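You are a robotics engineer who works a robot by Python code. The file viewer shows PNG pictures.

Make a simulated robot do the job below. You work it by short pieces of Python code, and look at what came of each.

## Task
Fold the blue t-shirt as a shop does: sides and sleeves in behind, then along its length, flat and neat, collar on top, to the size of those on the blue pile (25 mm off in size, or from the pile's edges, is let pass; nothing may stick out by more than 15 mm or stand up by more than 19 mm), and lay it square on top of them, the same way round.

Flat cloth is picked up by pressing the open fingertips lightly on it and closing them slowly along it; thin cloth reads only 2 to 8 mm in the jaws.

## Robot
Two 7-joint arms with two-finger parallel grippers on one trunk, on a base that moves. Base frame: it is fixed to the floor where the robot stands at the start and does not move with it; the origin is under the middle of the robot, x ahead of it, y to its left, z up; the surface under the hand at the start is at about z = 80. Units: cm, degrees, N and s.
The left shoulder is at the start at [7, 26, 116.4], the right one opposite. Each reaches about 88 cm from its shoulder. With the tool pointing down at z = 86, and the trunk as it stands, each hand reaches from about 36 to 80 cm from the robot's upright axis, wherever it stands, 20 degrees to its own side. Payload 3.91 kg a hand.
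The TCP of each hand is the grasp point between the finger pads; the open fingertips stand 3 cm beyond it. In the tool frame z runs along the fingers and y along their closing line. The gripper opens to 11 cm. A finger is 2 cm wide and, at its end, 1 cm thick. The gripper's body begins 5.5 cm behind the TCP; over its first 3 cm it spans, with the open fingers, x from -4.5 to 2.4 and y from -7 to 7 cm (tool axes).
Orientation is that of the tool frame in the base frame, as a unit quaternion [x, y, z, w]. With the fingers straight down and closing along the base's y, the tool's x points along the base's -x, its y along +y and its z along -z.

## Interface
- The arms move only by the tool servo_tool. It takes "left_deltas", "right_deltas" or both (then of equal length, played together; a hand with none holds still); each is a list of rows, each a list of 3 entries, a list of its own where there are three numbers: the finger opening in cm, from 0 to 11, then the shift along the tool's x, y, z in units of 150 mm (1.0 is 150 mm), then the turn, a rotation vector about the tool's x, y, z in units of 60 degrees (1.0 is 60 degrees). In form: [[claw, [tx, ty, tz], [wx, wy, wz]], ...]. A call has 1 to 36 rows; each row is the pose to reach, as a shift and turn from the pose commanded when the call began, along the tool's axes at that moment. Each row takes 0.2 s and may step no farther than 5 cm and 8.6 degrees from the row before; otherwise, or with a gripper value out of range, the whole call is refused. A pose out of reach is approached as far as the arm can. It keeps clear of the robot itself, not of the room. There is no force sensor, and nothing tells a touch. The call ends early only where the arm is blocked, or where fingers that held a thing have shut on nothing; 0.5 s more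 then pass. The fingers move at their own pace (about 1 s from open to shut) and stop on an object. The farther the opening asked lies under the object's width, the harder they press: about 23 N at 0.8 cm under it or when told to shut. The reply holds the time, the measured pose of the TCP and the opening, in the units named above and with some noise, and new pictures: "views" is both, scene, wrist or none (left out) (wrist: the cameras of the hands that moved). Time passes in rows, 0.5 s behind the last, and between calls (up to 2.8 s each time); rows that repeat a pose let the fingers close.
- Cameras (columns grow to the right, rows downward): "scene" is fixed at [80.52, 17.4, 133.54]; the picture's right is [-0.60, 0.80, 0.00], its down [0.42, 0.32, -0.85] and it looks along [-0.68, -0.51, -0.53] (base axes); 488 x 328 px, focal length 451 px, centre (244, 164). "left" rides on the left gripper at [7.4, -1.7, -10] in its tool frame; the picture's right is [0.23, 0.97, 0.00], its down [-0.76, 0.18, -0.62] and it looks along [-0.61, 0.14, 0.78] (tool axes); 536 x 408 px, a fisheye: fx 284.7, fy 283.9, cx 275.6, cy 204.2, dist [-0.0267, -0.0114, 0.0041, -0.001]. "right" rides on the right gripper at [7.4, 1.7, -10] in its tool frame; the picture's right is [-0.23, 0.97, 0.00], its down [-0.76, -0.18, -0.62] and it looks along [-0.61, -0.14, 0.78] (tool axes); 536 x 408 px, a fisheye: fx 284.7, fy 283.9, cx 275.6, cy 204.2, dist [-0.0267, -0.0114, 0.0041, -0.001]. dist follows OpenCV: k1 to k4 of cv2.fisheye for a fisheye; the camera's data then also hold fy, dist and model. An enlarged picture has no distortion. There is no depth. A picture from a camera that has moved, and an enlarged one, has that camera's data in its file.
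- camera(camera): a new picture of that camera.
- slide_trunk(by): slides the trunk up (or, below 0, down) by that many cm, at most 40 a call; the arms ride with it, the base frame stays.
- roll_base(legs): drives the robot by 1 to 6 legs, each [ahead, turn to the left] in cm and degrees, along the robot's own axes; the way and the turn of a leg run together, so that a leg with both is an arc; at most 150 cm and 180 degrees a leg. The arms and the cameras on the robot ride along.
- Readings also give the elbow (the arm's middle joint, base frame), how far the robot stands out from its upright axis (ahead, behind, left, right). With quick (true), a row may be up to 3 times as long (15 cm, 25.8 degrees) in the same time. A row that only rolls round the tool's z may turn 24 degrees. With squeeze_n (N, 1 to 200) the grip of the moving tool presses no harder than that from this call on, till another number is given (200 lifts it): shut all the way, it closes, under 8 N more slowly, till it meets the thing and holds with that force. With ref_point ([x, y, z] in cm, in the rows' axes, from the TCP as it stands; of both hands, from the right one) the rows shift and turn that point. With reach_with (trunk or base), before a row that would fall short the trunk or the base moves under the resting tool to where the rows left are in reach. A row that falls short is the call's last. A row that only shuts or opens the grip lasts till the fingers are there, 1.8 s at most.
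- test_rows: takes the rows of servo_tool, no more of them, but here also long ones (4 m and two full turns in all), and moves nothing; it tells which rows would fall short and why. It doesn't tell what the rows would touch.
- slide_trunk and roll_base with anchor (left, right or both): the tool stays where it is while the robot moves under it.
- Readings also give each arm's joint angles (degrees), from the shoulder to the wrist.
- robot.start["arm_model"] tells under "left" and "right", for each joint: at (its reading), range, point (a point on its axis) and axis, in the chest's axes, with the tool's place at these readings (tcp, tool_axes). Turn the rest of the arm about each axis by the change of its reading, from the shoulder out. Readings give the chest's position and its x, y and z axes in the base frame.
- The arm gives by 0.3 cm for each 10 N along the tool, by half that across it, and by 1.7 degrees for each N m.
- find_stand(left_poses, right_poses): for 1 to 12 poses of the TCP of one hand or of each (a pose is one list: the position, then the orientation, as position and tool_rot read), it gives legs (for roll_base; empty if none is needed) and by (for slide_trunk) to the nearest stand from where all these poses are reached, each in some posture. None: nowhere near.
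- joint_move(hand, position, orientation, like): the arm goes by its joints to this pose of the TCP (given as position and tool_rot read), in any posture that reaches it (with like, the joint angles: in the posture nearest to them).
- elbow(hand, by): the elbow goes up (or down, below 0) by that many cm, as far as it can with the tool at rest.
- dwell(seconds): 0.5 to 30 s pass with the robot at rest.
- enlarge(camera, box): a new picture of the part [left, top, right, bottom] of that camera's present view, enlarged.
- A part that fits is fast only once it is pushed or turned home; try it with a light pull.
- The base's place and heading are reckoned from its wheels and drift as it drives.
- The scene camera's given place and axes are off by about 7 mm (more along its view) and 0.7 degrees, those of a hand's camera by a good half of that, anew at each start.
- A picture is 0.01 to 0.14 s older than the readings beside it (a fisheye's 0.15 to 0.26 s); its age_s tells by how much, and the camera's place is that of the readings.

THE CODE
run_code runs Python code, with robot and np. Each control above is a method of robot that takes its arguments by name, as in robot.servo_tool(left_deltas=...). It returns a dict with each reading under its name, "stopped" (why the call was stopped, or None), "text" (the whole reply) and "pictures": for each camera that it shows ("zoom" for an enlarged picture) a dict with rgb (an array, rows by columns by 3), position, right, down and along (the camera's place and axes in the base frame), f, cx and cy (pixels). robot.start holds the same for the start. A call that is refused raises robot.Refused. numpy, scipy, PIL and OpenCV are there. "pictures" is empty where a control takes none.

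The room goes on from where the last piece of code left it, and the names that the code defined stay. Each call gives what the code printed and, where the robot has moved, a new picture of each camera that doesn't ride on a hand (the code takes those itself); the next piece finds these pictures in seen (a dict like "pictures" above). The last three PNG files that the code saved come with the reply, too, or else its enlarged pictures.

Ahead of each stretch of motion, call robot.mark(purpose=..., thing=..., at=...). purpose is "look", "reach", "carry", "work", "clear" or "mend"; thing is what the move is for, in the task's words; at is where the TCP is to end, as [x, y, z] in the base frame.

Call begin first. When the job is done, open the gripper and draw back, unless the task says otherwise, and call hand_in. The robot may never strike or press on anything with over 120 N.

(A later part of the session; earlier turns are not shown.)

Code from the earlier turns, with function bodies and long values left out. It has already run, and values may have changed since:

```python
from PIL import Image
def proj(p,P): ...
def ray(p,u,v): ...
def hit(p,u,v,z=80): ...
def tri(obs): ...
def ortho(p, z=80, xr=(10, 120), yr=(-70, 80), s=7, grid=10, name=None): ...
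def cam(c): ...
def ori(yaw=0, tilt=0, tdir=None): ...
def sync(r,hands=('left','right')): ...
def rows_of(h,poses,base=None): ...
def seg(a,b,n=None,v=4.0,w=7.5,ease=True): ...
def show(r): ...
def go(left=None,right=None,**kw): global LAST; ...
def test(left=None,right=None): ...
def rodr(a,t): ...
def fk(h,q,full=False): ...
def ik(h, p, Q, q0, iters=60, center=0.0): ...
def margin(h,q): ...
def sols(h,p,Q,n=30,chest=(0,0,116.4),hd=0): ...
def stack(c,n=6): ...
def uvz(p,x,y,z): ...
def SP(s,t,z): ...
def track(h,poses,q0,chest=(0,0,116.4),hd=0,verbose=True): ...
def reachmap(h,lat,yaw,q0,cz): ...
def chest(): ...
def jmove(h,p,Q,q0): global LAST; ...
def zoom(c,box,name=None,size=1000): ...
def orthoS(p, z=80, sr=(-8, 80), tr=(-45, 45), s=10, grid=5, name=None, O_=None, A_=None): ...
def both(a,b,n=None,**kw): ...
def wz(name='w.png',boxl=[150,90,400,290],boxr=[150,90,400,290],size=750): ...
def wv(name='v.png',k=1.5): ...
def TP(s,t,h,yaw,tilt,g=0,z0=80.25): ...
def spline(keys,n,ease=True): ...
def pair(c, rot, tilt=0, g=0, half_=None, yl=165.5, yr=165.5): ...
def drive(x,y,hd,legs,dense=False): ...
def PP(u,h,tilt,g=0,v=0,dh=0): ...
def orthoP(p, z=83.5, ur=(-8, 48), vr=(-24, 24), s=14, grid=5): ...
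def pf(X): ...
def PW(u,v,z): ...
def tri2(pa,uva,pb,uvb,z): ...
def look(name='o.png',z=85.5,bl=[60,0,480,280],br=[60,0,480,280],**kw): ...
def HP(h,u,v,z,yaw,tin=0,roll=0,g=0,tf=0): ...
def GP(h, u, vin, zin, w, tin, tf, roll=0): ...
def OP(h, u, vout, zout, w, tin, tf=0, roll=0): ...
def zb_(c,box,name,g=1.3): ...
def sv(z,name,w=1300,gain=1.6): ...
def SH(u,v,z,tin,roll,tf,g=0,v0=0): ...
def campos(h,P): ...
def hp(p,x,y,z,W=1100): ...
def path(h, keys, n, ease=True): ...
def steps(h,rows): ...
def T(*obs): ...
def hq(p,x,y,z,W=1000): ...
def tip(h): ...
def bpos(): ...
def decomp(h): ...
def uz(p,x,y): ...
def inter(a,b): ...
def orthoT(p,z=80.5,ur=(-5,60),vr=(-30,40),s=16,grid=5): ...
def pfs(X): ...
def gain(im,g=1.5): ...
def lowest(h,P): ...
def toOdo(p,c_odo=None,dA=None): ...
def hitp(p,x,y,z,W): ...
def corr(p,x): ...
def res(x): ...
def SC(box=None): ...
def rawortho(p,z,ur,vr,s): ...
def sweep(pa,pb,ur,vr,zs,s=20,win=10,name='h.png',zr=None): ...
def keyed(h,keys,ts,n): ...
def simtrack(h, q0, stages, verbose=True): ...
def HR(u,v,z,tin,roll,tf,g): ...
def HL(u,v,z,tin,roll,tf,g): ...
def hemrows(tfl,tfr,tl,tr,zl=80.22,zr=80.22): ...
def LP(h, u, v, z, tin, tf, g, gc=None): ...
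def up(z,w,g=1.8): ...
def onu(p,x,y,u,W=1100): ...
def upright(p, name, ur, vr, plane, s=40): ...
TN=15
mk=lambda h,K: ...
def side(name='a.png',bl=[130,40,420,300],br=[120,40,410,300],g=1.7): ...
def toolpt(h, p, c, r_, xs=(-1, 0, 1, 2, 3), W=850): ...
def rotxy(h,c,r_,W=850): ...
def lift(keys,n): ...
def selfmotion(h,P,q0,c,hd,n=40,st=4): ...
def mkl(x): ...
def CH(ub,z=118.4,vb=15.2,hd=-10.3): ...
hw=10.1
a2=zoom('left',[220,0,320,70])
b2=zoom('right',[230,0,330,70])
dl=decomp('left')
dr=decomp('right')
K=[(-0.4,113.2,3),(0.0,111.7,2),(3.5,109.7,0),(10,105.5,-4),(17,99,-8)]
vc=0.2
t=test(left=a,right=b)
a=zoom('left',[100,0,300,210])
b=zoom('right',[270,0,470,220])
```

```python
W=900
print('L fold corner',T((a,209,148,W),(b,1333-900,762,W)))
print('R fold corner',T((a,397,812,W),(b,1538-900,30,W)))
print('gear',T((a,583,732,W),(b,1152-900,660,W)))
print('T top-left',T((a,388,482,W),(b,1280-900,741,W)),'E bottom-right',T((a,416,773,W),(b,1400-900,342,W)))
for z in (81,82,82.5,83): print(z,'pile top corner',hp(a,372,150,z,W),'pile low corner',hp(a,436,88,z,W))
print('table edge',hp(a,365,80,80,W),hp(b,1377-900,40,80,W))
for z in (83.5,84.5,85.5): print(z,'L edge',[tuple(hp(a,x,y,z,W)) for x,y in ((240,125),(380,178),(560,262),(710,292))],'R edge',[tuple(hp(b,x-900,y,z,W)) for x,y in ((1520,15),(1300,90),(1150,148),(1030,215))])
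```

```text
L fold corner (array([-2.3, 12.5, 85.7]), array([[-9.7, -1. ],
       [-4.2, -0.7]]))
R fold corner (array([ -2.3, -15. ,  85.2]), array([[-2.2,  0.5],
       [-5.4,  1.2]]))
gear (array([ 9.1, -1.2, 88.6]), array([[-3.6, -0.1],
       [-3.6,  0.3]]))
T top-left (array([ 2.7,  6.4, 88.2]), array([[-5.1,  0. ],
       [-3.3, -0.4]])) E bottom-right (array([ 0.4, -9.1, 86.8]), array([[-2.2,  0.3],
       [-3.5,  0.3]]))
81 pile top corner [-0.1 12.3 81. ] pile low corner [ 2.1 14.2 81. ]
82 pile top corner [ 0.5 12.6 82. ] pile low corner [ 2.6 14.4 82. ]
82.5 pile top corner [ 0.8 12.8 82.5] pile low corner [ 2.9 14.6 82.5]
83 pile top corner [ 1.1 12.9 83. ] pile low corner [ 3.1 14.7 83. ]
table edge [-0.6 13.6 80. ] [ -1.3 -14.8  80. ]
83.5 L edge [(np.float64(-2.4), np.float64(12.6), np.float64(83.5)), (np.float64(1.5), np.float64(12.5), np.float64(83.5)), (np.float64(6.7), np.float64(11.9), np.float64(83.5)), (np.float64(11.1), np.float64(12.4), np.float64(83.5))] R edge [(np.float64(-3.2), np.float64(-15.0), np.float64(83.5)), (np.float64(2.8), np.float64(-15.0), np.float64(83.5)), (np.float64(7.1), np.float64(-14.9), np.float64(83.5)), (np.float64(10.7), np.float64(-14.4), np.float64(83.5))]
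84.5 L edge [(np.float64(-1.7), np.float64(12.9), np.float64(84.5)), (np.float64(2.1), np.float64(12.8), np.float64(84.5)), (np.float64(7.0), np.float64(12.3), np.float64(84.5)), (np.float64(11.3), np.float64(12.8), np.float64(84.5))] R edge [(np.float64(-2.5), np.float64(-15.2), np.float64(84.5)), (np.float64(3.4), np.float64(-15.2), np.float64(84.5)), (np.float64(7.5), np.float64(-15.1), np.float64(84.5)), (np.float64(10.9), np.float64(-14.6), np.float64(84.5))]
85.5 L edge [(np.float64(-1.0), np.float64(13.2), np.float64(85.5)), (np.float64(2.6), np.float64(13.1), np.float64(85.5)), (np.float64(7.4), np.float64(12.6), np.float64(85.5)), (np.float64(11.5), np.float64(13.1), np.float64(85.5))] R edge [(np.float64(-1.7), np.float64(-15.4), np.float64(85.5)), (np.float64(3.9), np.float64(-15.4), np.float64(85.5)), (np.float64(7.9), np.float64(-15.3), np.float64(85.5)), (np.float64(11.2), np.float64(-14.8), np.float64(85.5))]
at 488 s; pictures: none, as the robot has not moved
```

```python
dl=decomp('left'); dr=decomp('right')
K=[(18.2,1.5,99.2,-9),(21.2,2.0,98.6,-10)]
a=path('left',[dl]+[(u,v+hw,z,TN,-90,tf) for u,v,z,tf in K],6); b=path('right',[dr]+[(u,v-hw,z,TN,-90,tf) for u,v,z,tf in K],6)
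t=test(left=a,right=b)
if 'every row is in reach' in t['text']:
    r=go(left=a,right=b)
    Zl,Zr=wv()
    a=zoom('left',[100,0,300,210]); b=zoom('right',[270,0,470,220])
    Image.fromarray(np.hstack([up(a,900,1.6),up(b,900,1.6)])).save('a.png')
```

```text
every row is in reach
t 489.8 stopped None
  left [78.25, 61.72, 101.39] [0.745, 0.648, -0.154, 0.018] g 0.71 J [110.0, 7.2, -111.2, 78.3, -61.1, 35.6, 83.8] el [71.8, 89.6, 130.4]
  right [74.9, 40.27, 101.49] [-0.632, 0.759, 0.149, 0.046] g 0.76 J [111.4, 22.2, -116.7, 77.1, -70.2, 40.3, 52.6] el [53.8, 26.5, 130.4]
  base [23.65, 73.1, -14.3] chest [23.26, 73.14, 118.5]
at 491 s; pictures: scene, v.png, a.png
```

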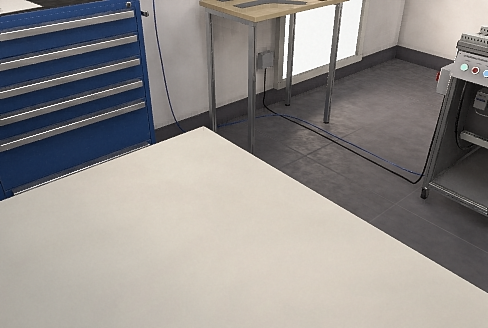

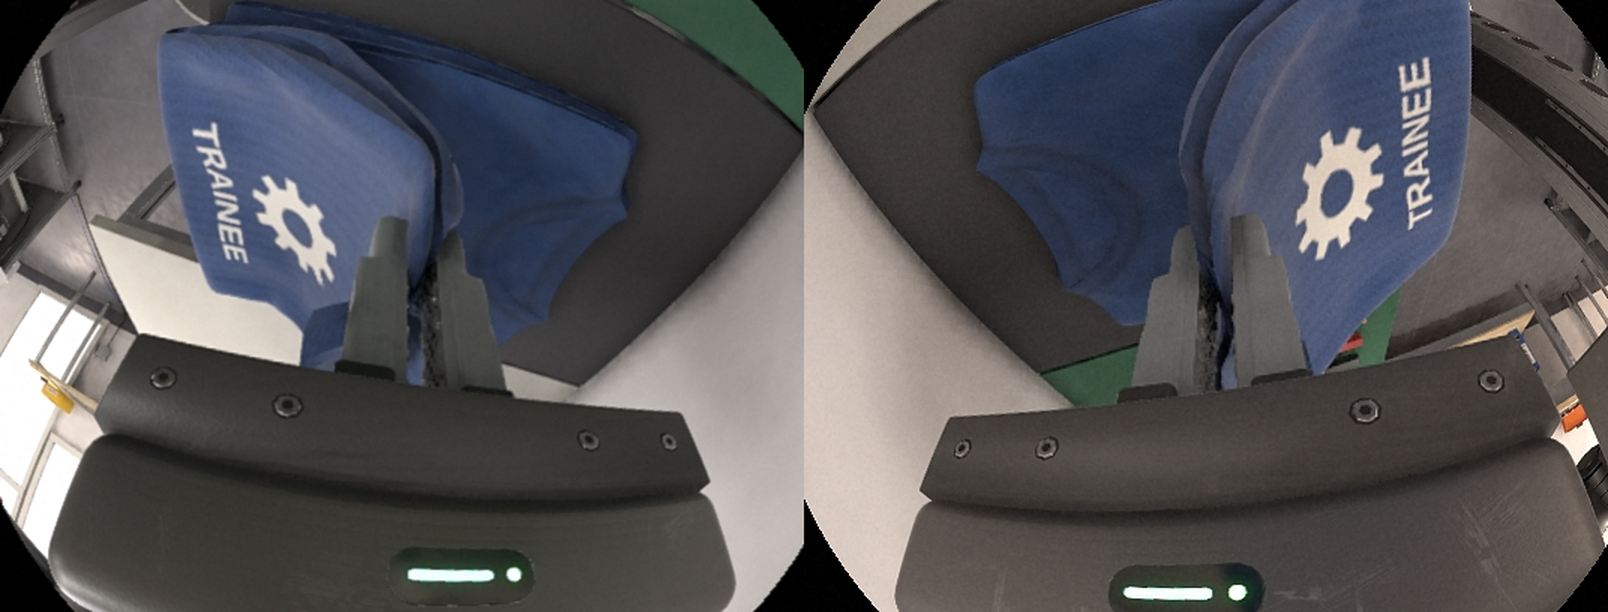

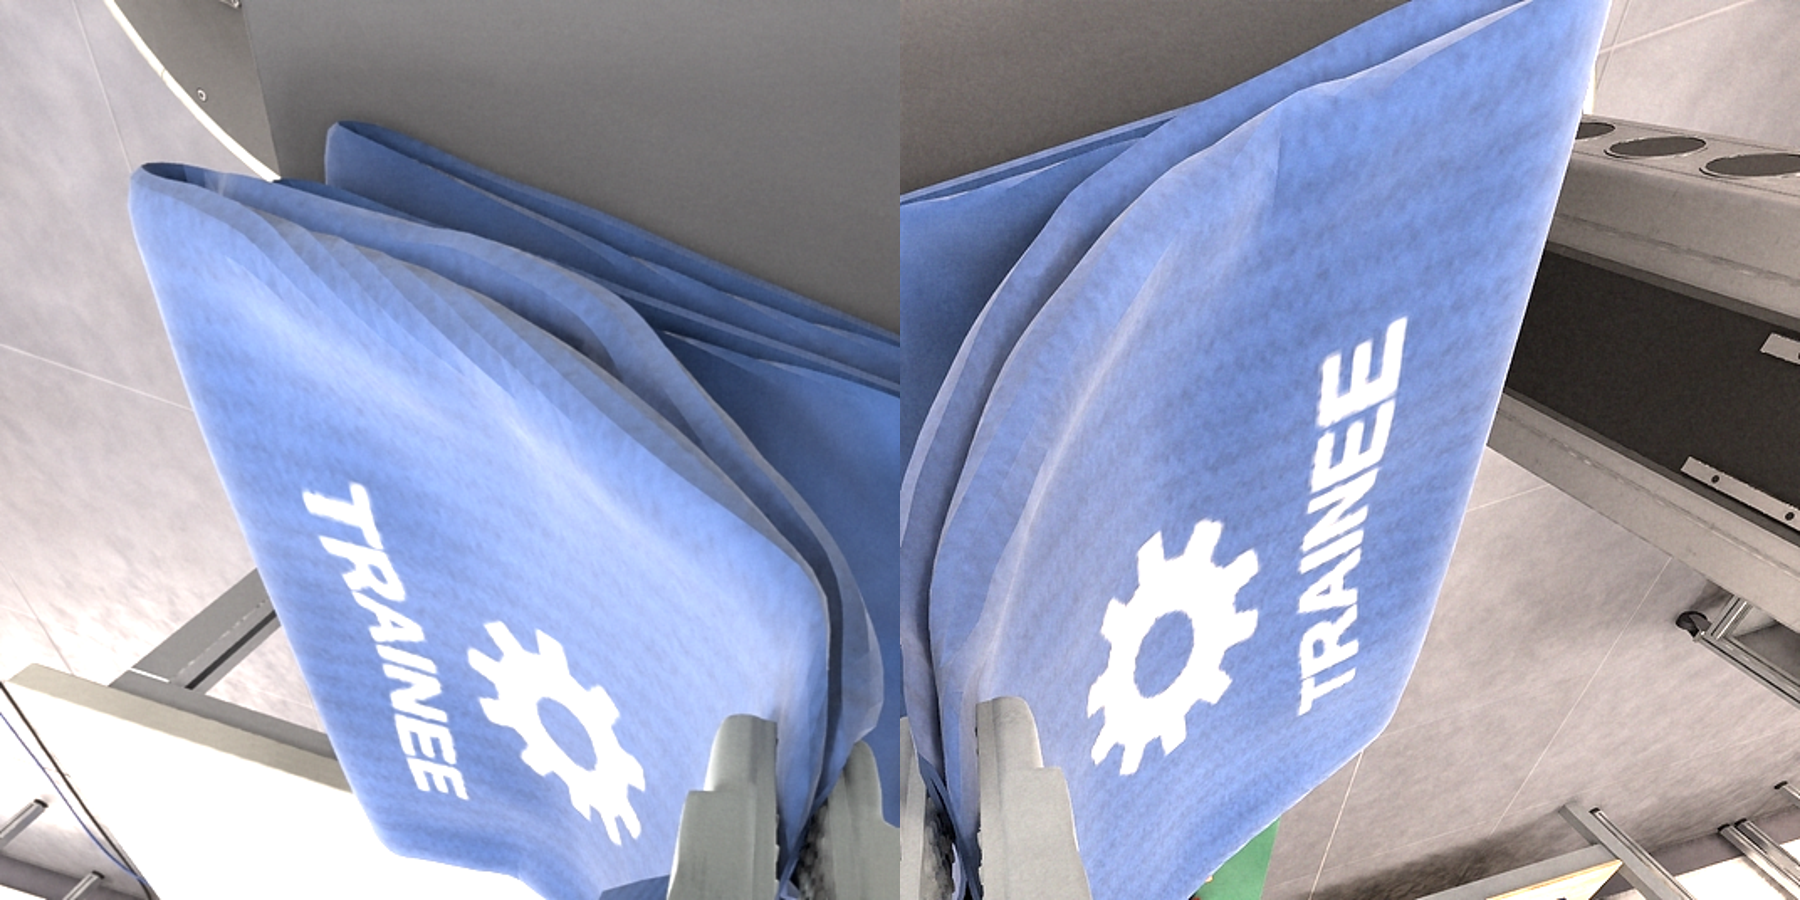

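```python
b2=zoom('right',[300,0,470,130]); Image.fromarray(up(b2,900,1.6)).save('b.png')
print('L fold corner',T((a,134,180,W),(b,1388-900,728,W)))
print('gear',T((a,563,738,W),(b,1167-900,653,W)))
print('T top-left',T((a,366,484,W),(b,1298-900,716,W)),'E bottom-right',T((a,422,786,W),(b,1407-900,318,W)))
print('R fold corner',[tuple(hp(a,385,848,z,W)) for z in (84.5,85.2,86)])
print('pile low corner',hp(a,333,128,81,W))
for z in (84.5,): print(z,'L edge',[tuple(hp(a,x,y,z,W)) for x,y in ((160,163),(300,190),(480,235),(620,290))],'R edge',[tuple(hp(b,x-900,y,z,W)) for x,y in ((1410,3),(1300,52),(1180,115),(1070,195))])
print('pile R edge',[tuple(hp(b,x-900,y,82,W)) for x,y in ((1195,102),(1050,148),(905,193))])
```

```text
L fold corner (array([-1.3, 12.9, 86. ]), array([[-10.9,  -0.8],
       [ -5.1,  -1. ]]))
gear (array([12.4,  0.3, 88.8]), array([[-2.3, -0. ],
       [-2.3,  0.1]]))
T top-left (array([ 5.5,  7.5, 87.8]), array([[-4.2,  0. ],
       [-2.8, -0.3]])) E bottom-right (array([ 4.5, -8. , 87.1]), array([[-3.7,  0.6],
       [-6.2,  0.6]]))
R fold corner [(np.float64(-0.5), np.float64(-18.5), np.float64(84.5)), (np.float64(0.1), np.float64(-17.3), np.float64(85.2)), (np.float64(0.8), np.float64(-16.0), np.float64(86.0))]
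pile low corner [ 2.2 14.2 81. ]
84.5 L edge [(np.float64(-1.0), np.float64(13.0), np.float64(84.5)), (np.float64(3.2), np.float64(13.6), np.float64(84.5)), (np.float64(8.4), np.float64(14.0), np.float64(84.5)), (np.float64(12.5), np.float64(13.9), np.float64(84.5))] R edge [(np.float64(4.3), np.float64(-14.3), np.float64(84.5)), (np.float64(7.2), np.float64(-14.1), np.float64(84.5)), (np.float64(10.4), np.float64(-13.7), np.float64(84.5)), (np.float64(13.5), np.float64(-12.9), np.float64(84.5))]
pile R edge [(np.float64(8.9), np.float64(-13.4), np.float64(82.0)), (np.float64(13.3), np.float64(-13.5), np.float64(82.0)), (np.float64(17.7), np.float64(-13.7), np.float64(82.0))]
at 493 s; pictures: b.png
```

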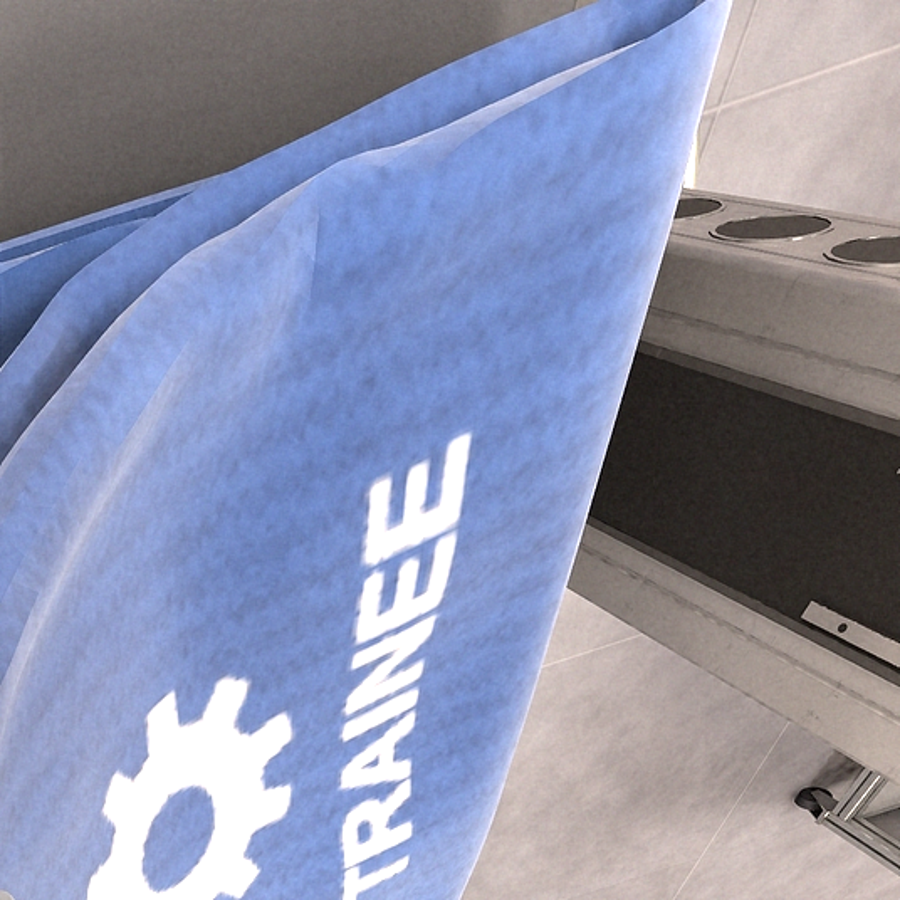

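```python
dl=decomp('left'); dr=decomp('right')
K=[(24.6,0.9,94.2,-12),(27.6,0.3,89,-13),(28.8,0.25,85.4,-14)]
a=path('left',[dl]+[(u,v+hw,z,TN,-90,tf) for u,v,z,tf in K],11); b=path('right',[dr]+[(u,v-hw,z,TN,-90,tf) for u,v,z,tf in K],11)
t=test(left=a,right=b); print(lowest('left',a[-1]))
if 'every row is in reach' in t['text']:
    r=go(left=a,right=b)
    Zl,Zr=wv()
    A=gain(orthoP(Zl,z=85.3,ur=(-8,40),vr=(-20,20),s=18,grid=2),1.5)
    B=gain(orthoP(Zr,z=85.3,ur=(-8,40),vr=(-20,20),s=18,grid=2),1.5)
    Image.fromarray(np.hstack([A,B])).save('a.png')
```

```text
every row is in reach
(np.float64(91.1), np.float64(84.91))
t 495.5 stopped None
  left [85.6, 58.75, 88.45] [0.74, 0.648, -0.178, -0.007] g 0.74 J [93.1, -11.7, -136.2, 33.5, -51.1, 58.7, 69.3] el [69.6, 78.2, 118.3]
  right [82.19, 37.44, 88.61] [-0.625, 0.76, 0.176, 0.026] g 0.83 J [93.8, 2.0, -146.4, 33.0, -54.8, 67.7, 41.5] el [60.5, 37.3, 118.5]
  base [23.65, 73.1, -14.3] chest [23.13, 73.2, 118.57]
at 496 s; pictures: scene, v.png, a.png
```

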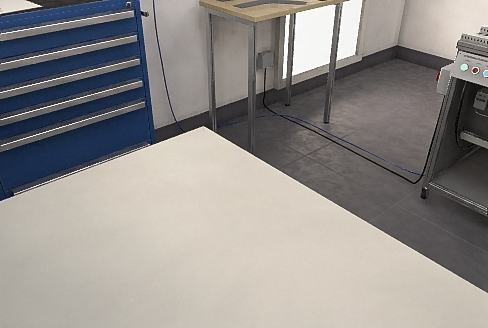

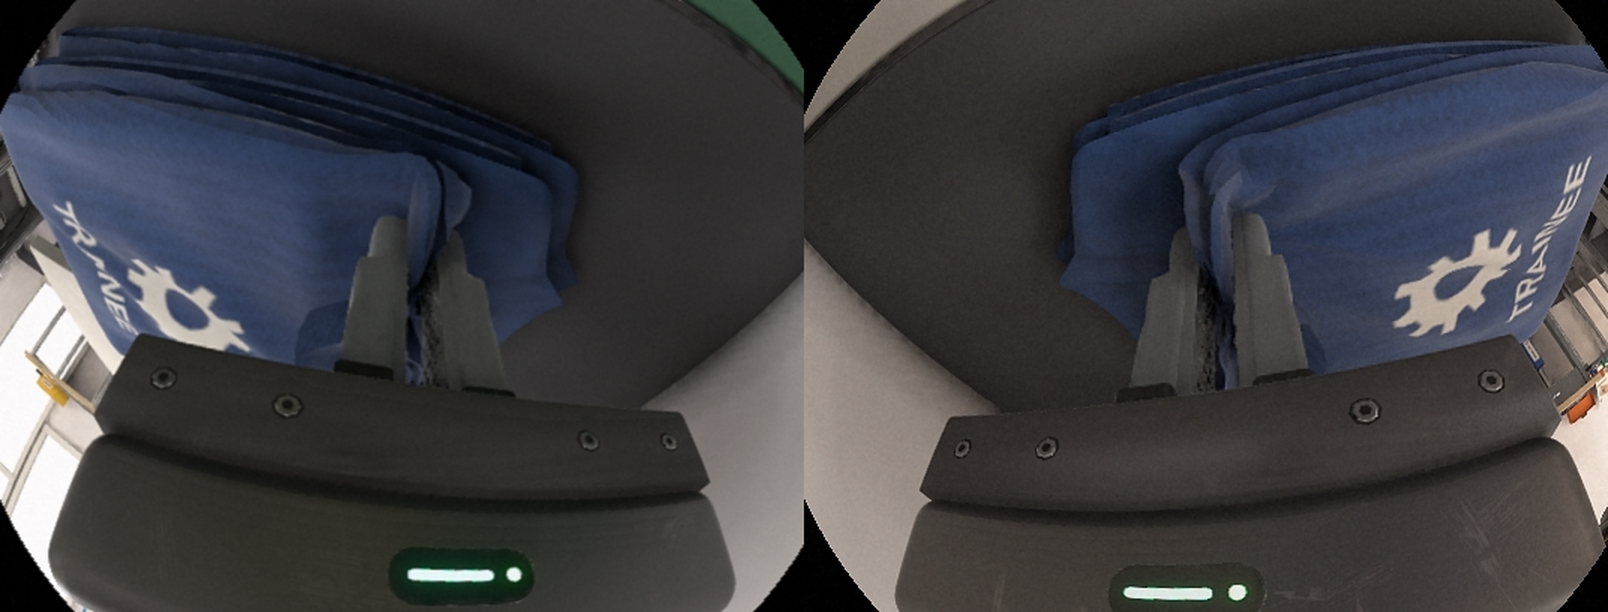

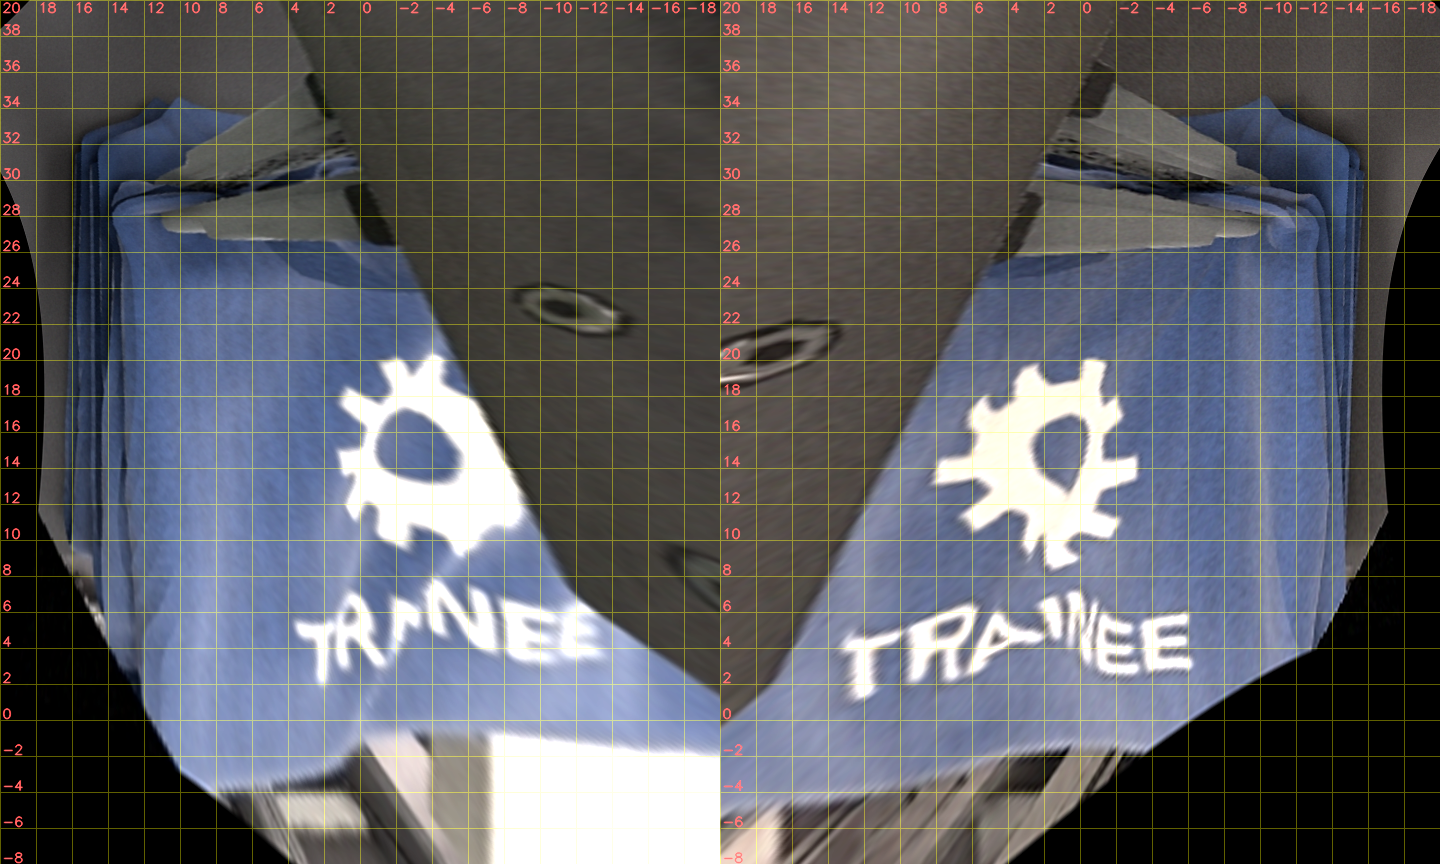

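```python
a=zoom('left',[0,10,200,250]); b=zoom('right',[350,10,536,250])
Image.fromarray(np.hstack([up(a,900,1.6),up(b,900,1.6)])).save('a.png')
for z in (86,86.5,87,87.5):
    print(z,hp(Zl,186,312,z,804),hp(Zr,1463-804,283,z,804))
```

```text
86 [16.1 -1.6 86. ] [15.1  0.3 86. ]
86.5 [16.8 -0.5 86.5] [15.8 -0.7 86.5]
87 [17.4  0.6 87. ] [16.5 -1.7 87. ]
87.5 [18.1  1.6 87.5] [17.2 -2.7 87.5]
at 499 s; pictures: a.png
```

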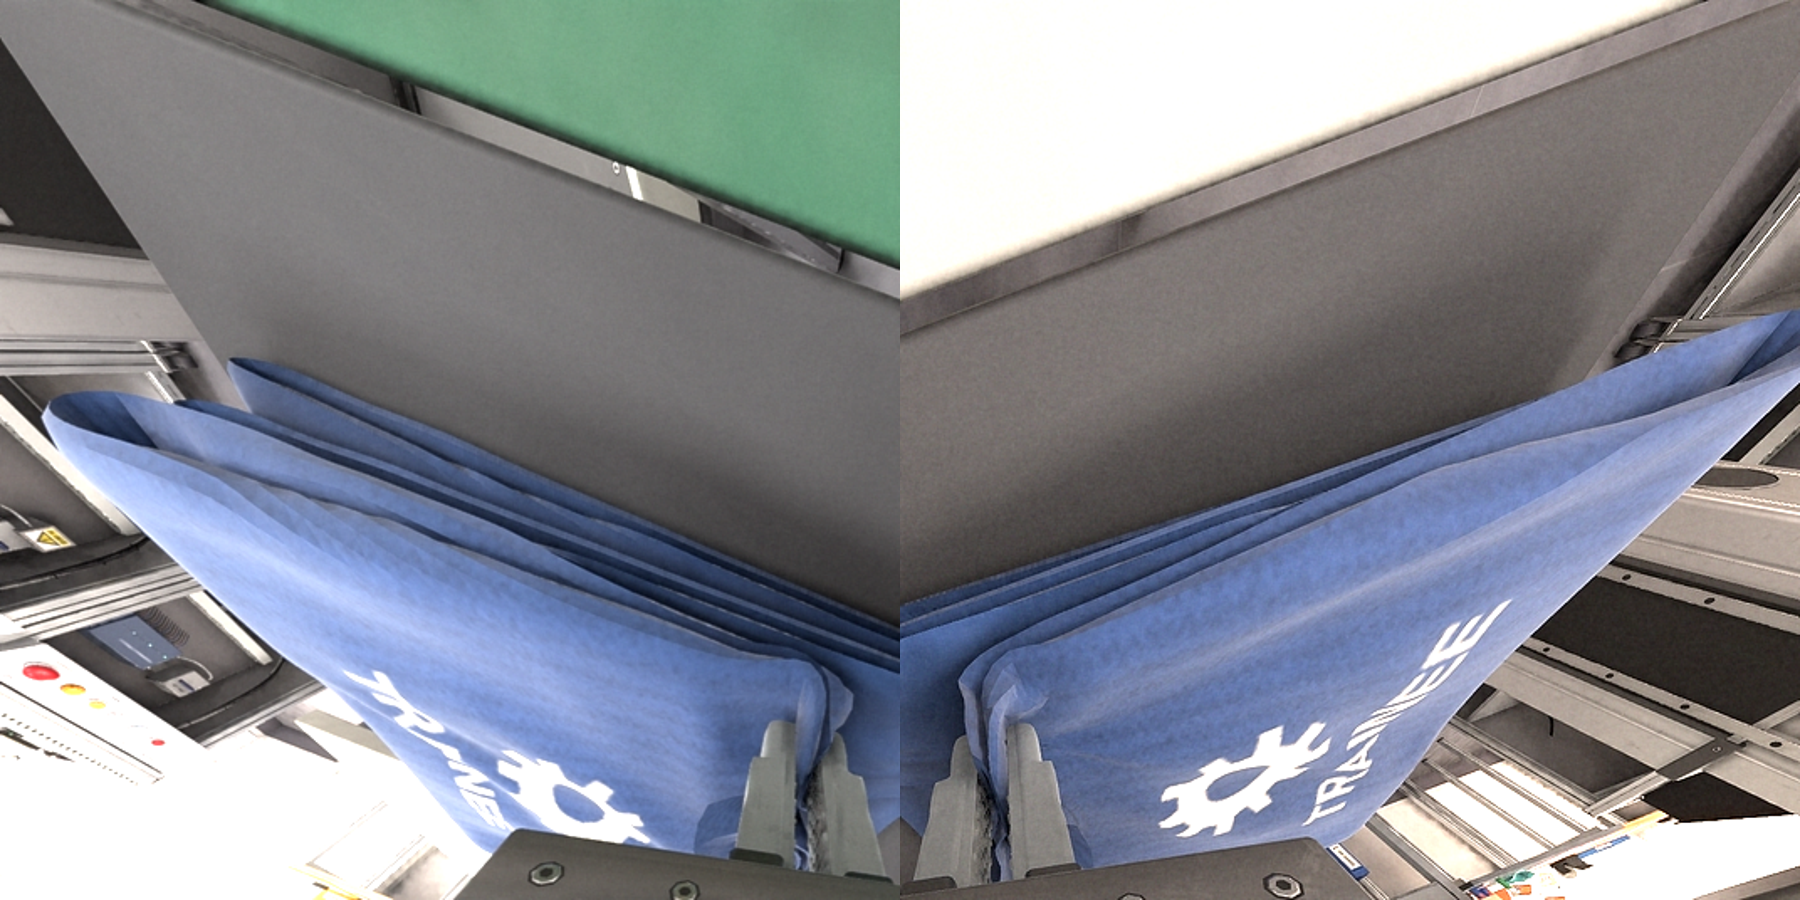

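```python
for z in (84.5,85,85.5,86): print(z,'L apex',hp(a,43,413,z,900),'L bottom',hp(a,100,391,z-1.4,900),'R sil',hp(b,1795-900,375,z+0.8,900),hp(b,1600-900,572,z+1.3,900),'L sil',hp(a,200,587,z+1.3,900))
print('pile top corner',hp(a,176,402,82.5,900),'low',hp(a,229,362,81,900))
print('R lower edge',[tuple(hp(b,x-900,y,83.6,900)) for x,y in ((1790,311),(1550,400),(1290,505))])
```

```text
84.5 L apex [-4.9 11.2 84.5] L bottom [-3.3 12.2 83.1] R sil [ -2.6 -12.1  85.3] [-1.4 -6.1 85.8] L sil [-2.6  5.6 85.8]
85 L apex [-3.5 11.6 85. ] L bottom [-2.  12.5 83.6] R sil [ -1.2 -12.5  85.8] [ 0.1 -6.7 86.3] L sil [-1.1  6.3 86.3]
85.5 L apex [-2.  12.  85.5] L bottom [-0.8 12.8 84.1] R sil [  0.2 -12.8  86.3] [ 1.5 -7.4 86.8] L sil [ 0.5  7.  86.8]
86 L apex [-0.6 12.4 86. ] L bottom [ 0.5 13.2 84.6] R sil [  1.7 -13.2  86.8] [ 3.  -8.1 87.3] L sil [ 2.   7.8 87.3]
pile top corner [-0.2 12.6 82.5] low [ 1.8 14.1 81. ]
R lower edge [(np.float64(-3.2), np.float64(-13.5), np.float64(83.6)), (np.float64(6.1), np.float64(-13.6), np.float64(83.6)), (np.float64(15.9), np.float64(-13.4), np.float64(83.6))]
at 499 s; pictures: none, as the robot has not moved
```

```python
dl=decomp('left'); dr=decomp('right')
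a=path('left',[dl,(29.9,0.25+hw,85.5,TN,-90,-12)],2); b=path('right',[dr,(29.35,0.25-hw,85.6,TN,-90,-11)],2)
a2=[];b2=[]
for g,dz,tf in ((2.0,0,-11),(3.3,0.05,-9),(4.6,0.1,-7),(5.8,0.2,-5),(6.6,0.6,-4),(7,1.8,-3),(7,3.8,-2)):
    a2.append(LP('left',29.55,0.25+hw,85.6+dz,TN,tf,g)); b2.append(LP('right',29.0,0.25-hw,85.7+dz,TN,tf+1,g))
a2+=path('left',[(33.05,0.25+hw,89.3,TN,-90,-2,7),(31,11.5,94,TN,-90,0,7),(22,13,101,TN,-90,3,7)],7)
b2+=path('right',[(32.5,0.25-hw,89.4,TN,-90,-1,7),(30.5,-11.3,94,TN,-90,0,7),(22,-13,101,TN,-90,3,7)],7)
print(steps('left',a+a2),steps('right',b+b2))
t=test(left=a+a2,right=b+b2)
if 'every row is in reach' in t['text']:
    r=go(left=a,right=b)
    robot.mark(purpose='clear',thing='folded blue t-shirt',at=list(map(float,a2[-1][0])))
    r=go(left=a2,right=b2)
    Zl,Zr=wv()
    A=gain(orthoP(Zl,z=85.3,ur=(-8,40),vr=(-20,20),s=20,grid=2),1.5)
    B=gain(orthoP(Zr,z=85.3,ur=(-8,40),vr=(-20,20),s=20,grid=2),1.5)
    Image.fromarray(np.hstack([A,B])).save('a.png')
```

```text
(np.float64(2.72), np.float64(2.0)) (np.float64(2.65), np.float64(2.0))
every row is in reach
t 502.4 stopped None
  left [86.5, 58.59, 88.48] [0.743, 0.648, -0.168, 0.003] g 0.78 J [92.7, -12.6, -138.1, 31.2, -49.5, 59.6, 69.6] el [69.3, 77.7, 118.0]
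  right [82.5, 37.27, 88.66] [-0.629, 0.76, 0.158, 0.036] g 0.86 J [94.5, 3.5, -141.9, 35.4, -57.0, 61.7, 39.9] el [60.3, 36.5, 119.1]
  base [23.64, 73.1, -14.3] chest [23.12, 73.18, 118.55]
t 505.9 stopped None
  left [78.62, 62.62, 103.88] [0.757, 0.64, -0.082, 0.105] g 6.98 J [113.5, 11.7, -107.9, 90.5, -60.6, 20.9, 88.6] el [71.4, 92.7, 132.8]
  right [74.24, 35.35, 103.93] [-0.646, 0.752, 0.063, 0.116] g 7.0 J [115.4, 33.6, -114.3, 89.0, -66.0, 28.2, 53.2] el [48.5, 20.7, 131.6]
  base [23.65, 73.1, -14.3] chest [23.33, 73.11, 118.59]
at 506 s; pictures: scene, v.png, a.png
```

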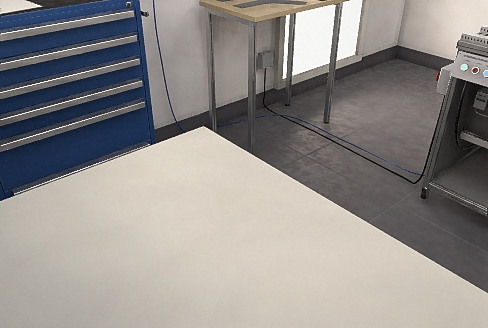

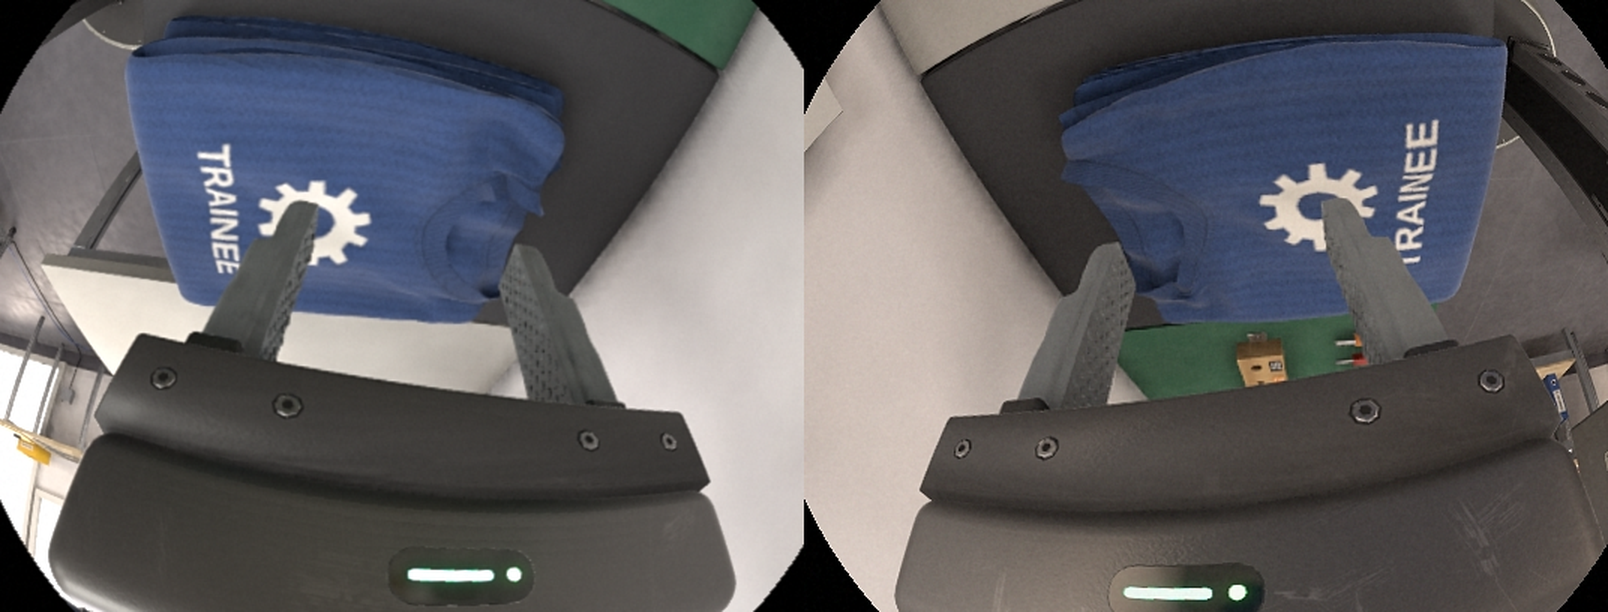

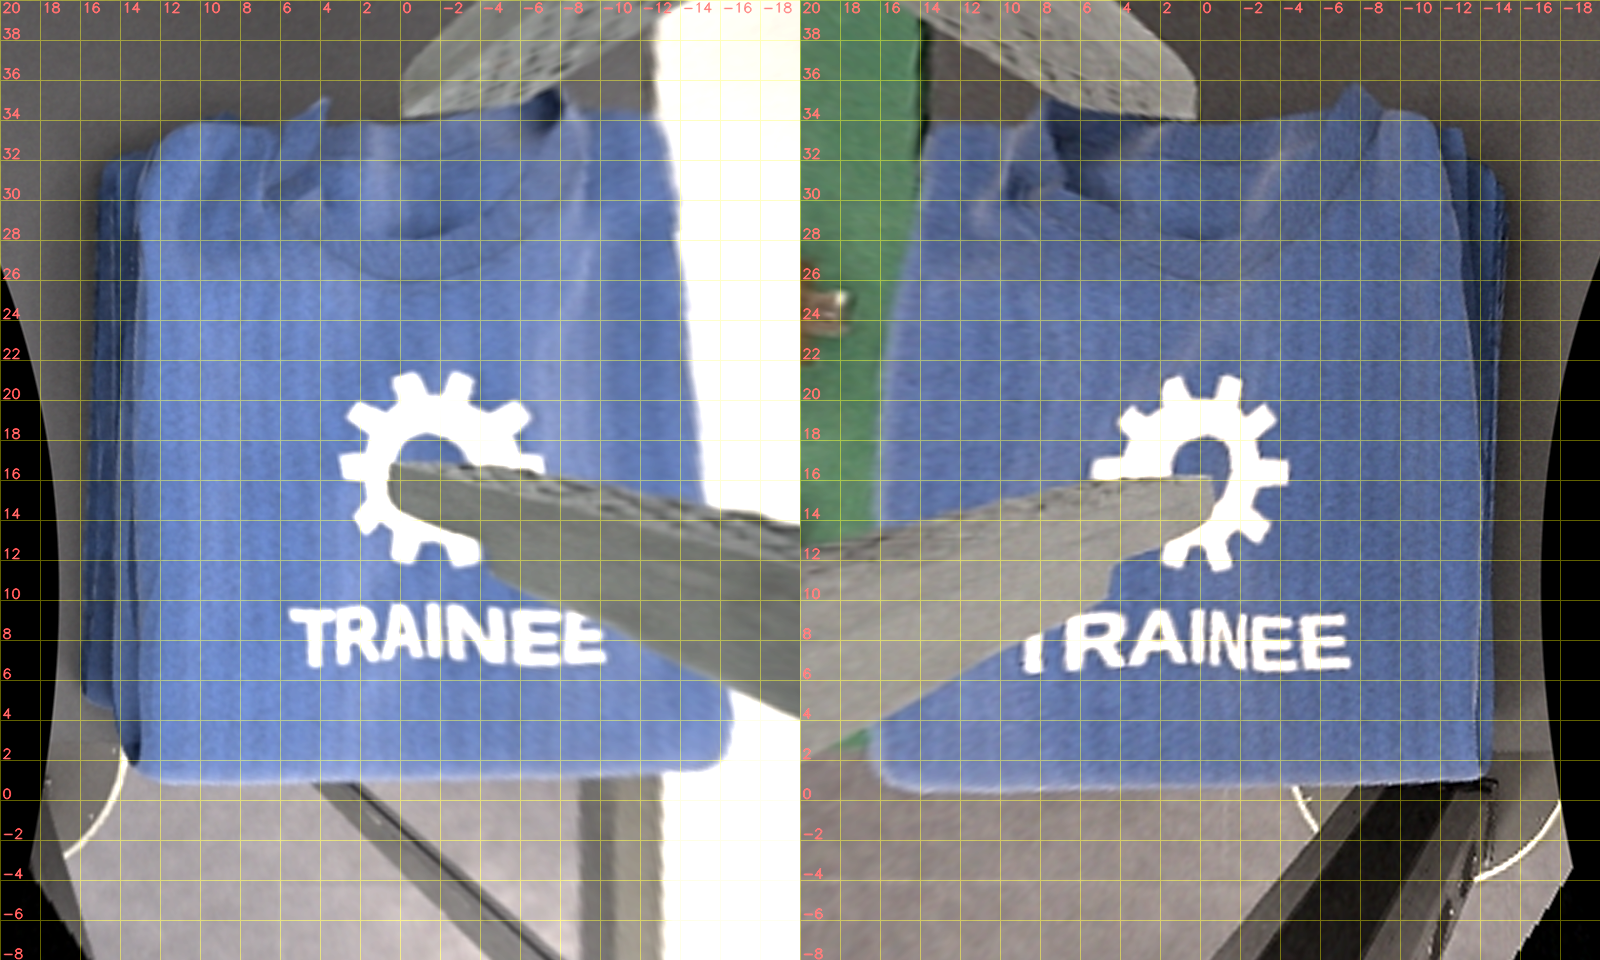

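```python
Cl=zoom('left',[255,45,405,225]); Cr=zoom('right',[150,45,300,225])
Image.fromarray(np.hstack([np.rot90(up(Cl,900,1.9),1),np.rot90(up(Cr,900,1.9),-1)])).save('a.png')
Fl=zoom('left',[75,0,395,230]); Fr=zoom('right',[160,10,480,230])
H,Q=sweep(Fl,Fr,(-1,37),(-16,16),np.arange(83,89.6,0.1),s=20,win=9,zr=(83.5,88.5))
```

```text
at 506 s; pictures: a.png, h.png
```

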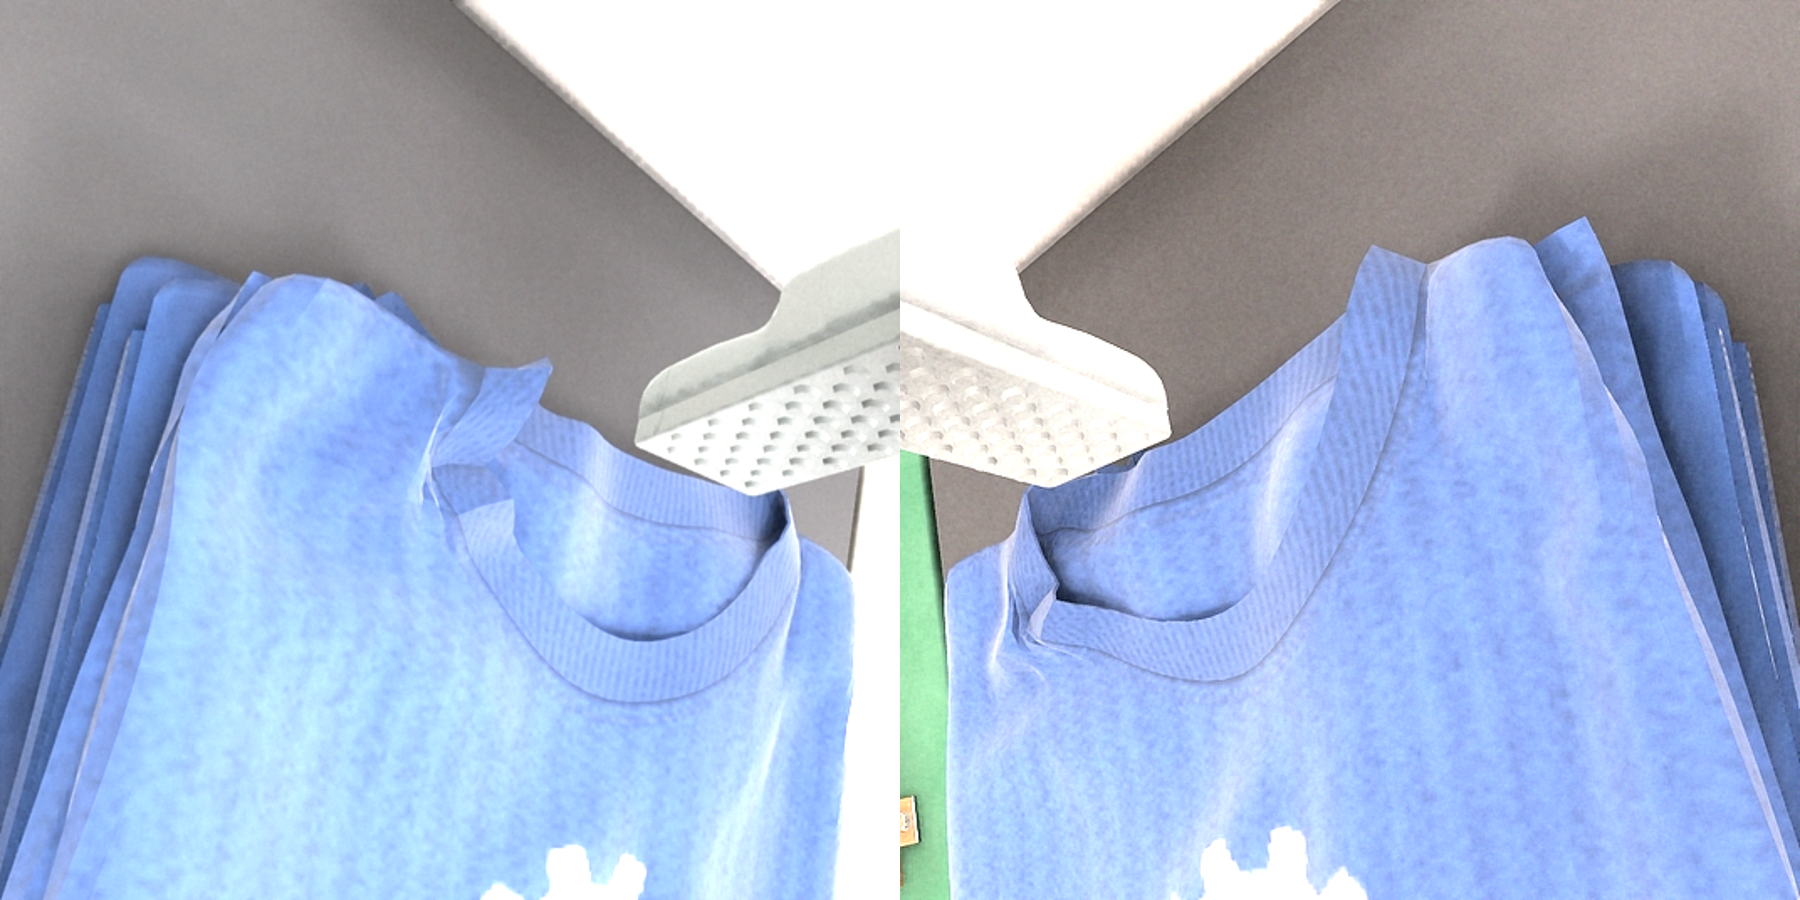

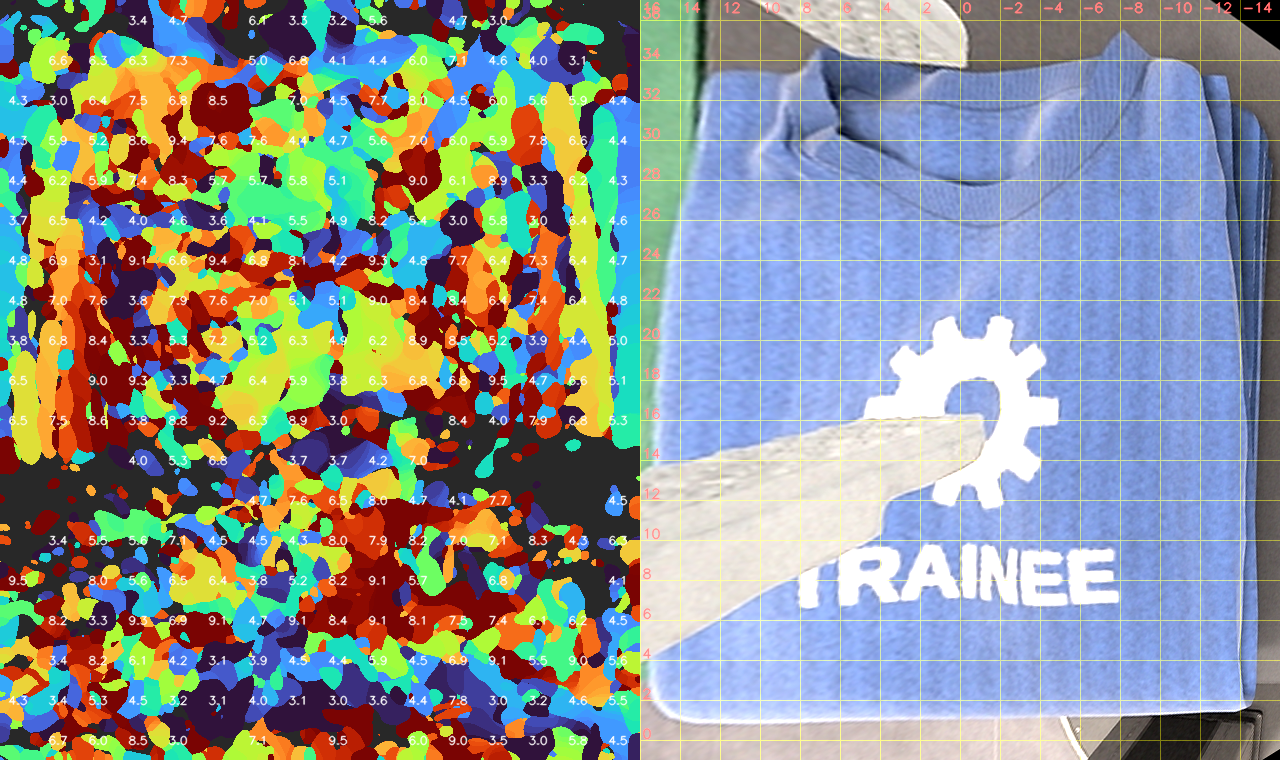

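```python
def TT(l,r_,W=900): return T((Cl,*rotxy('left',*l,W),W),(Cr,*rotxy('right',r_[0]-900,r_[1],W),W))
for nm,l,r_ in [('L tip?',(547,359),(1029,488)),('L kink',(514,500),(1055,598)),('L kink2',(495,466),(1059,585)),('R tip',(787,492),(1373,245)),('neck front',(640,641),(1190,621)),('neck seam',(640,702),(1210,681)),('tooth1',(581,846),(1224,838)),('tooth2',(634,853),(1293,827)),('L sh',(325,279),(950,570)),('R sh',(850,570),(1520,238))]:
    X,e=TT(l,r_); print(nm,X,e.ravel())
for z in (85,86,87,88,89): print(z,hp(Cl,*rotxy('left',547,359,900),z,900),hp(Cl,*rotxy('left',514,500,900),z,900),hp(Cr,*rotxy('right',1373-900,245,900),z,900))
a=zoom('left',[310,100,375,165]); b=zoom('right',[205,155,275,215])
Image.fromarray(np.hstack([np.rot90(up(a,900,1.7),1),np.rot90(up(b,900,1.9),-1)])).save('a.png')
```

```text
L tip? [34.   5.3 87.3] [-1.6 -0.9 -1.2  0.7]
L kink [30.   5.2 87. ] [-1.  -0.5 -0.8  0.4]
L kink2 [30.8  5.6 86.4] [-3.6 -1.7 -2.8  1.4]
R tip [35.8 -7.9 85.5] [-0.1 -0.1 -0.1  0.1]
neck front [27.7 -0.4 86.7] [-2.2 -0.9 -2.2  0.9]
neck seam [25.8 -0.8 86.8] [-3.4 -1.2 -3.4  1.2]
tooth1 [21.3  0.  86.3] [-2.9 -0.6 -2.9  0.6]
tooth2 [21.3 -2.4 86.1] [-4.  -0.8 -4.5  1. ]
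L sh [33.  11.3 86.7] [-1.2 -0.6 -0.6  0.4]
R sh [ 33.8 -11.7  85.9] [-3.2 -1.8 -5.5  2.8]
85 [35.4  3.5 85. ] [30.9  3.7 85. ] [36.1 -7.6 85. ]
86 [34.8  4.2 86. ] [30.5  4.4 86. ] [35.5 -8.2 86. ]
87 [34.2  5.  87. ] [30.   5.2 87. ] [34.9 -8.8 87. ]
88 [33.7  5.8 88. ] [29.6  5.9 88. ] [34.2 -9.4 88. ]
89 [33.1  6.5 89. ] [29.2  6.7 89. ] [ 33.6 -10.   89. ]
at 506 s; pictures: a.png
```

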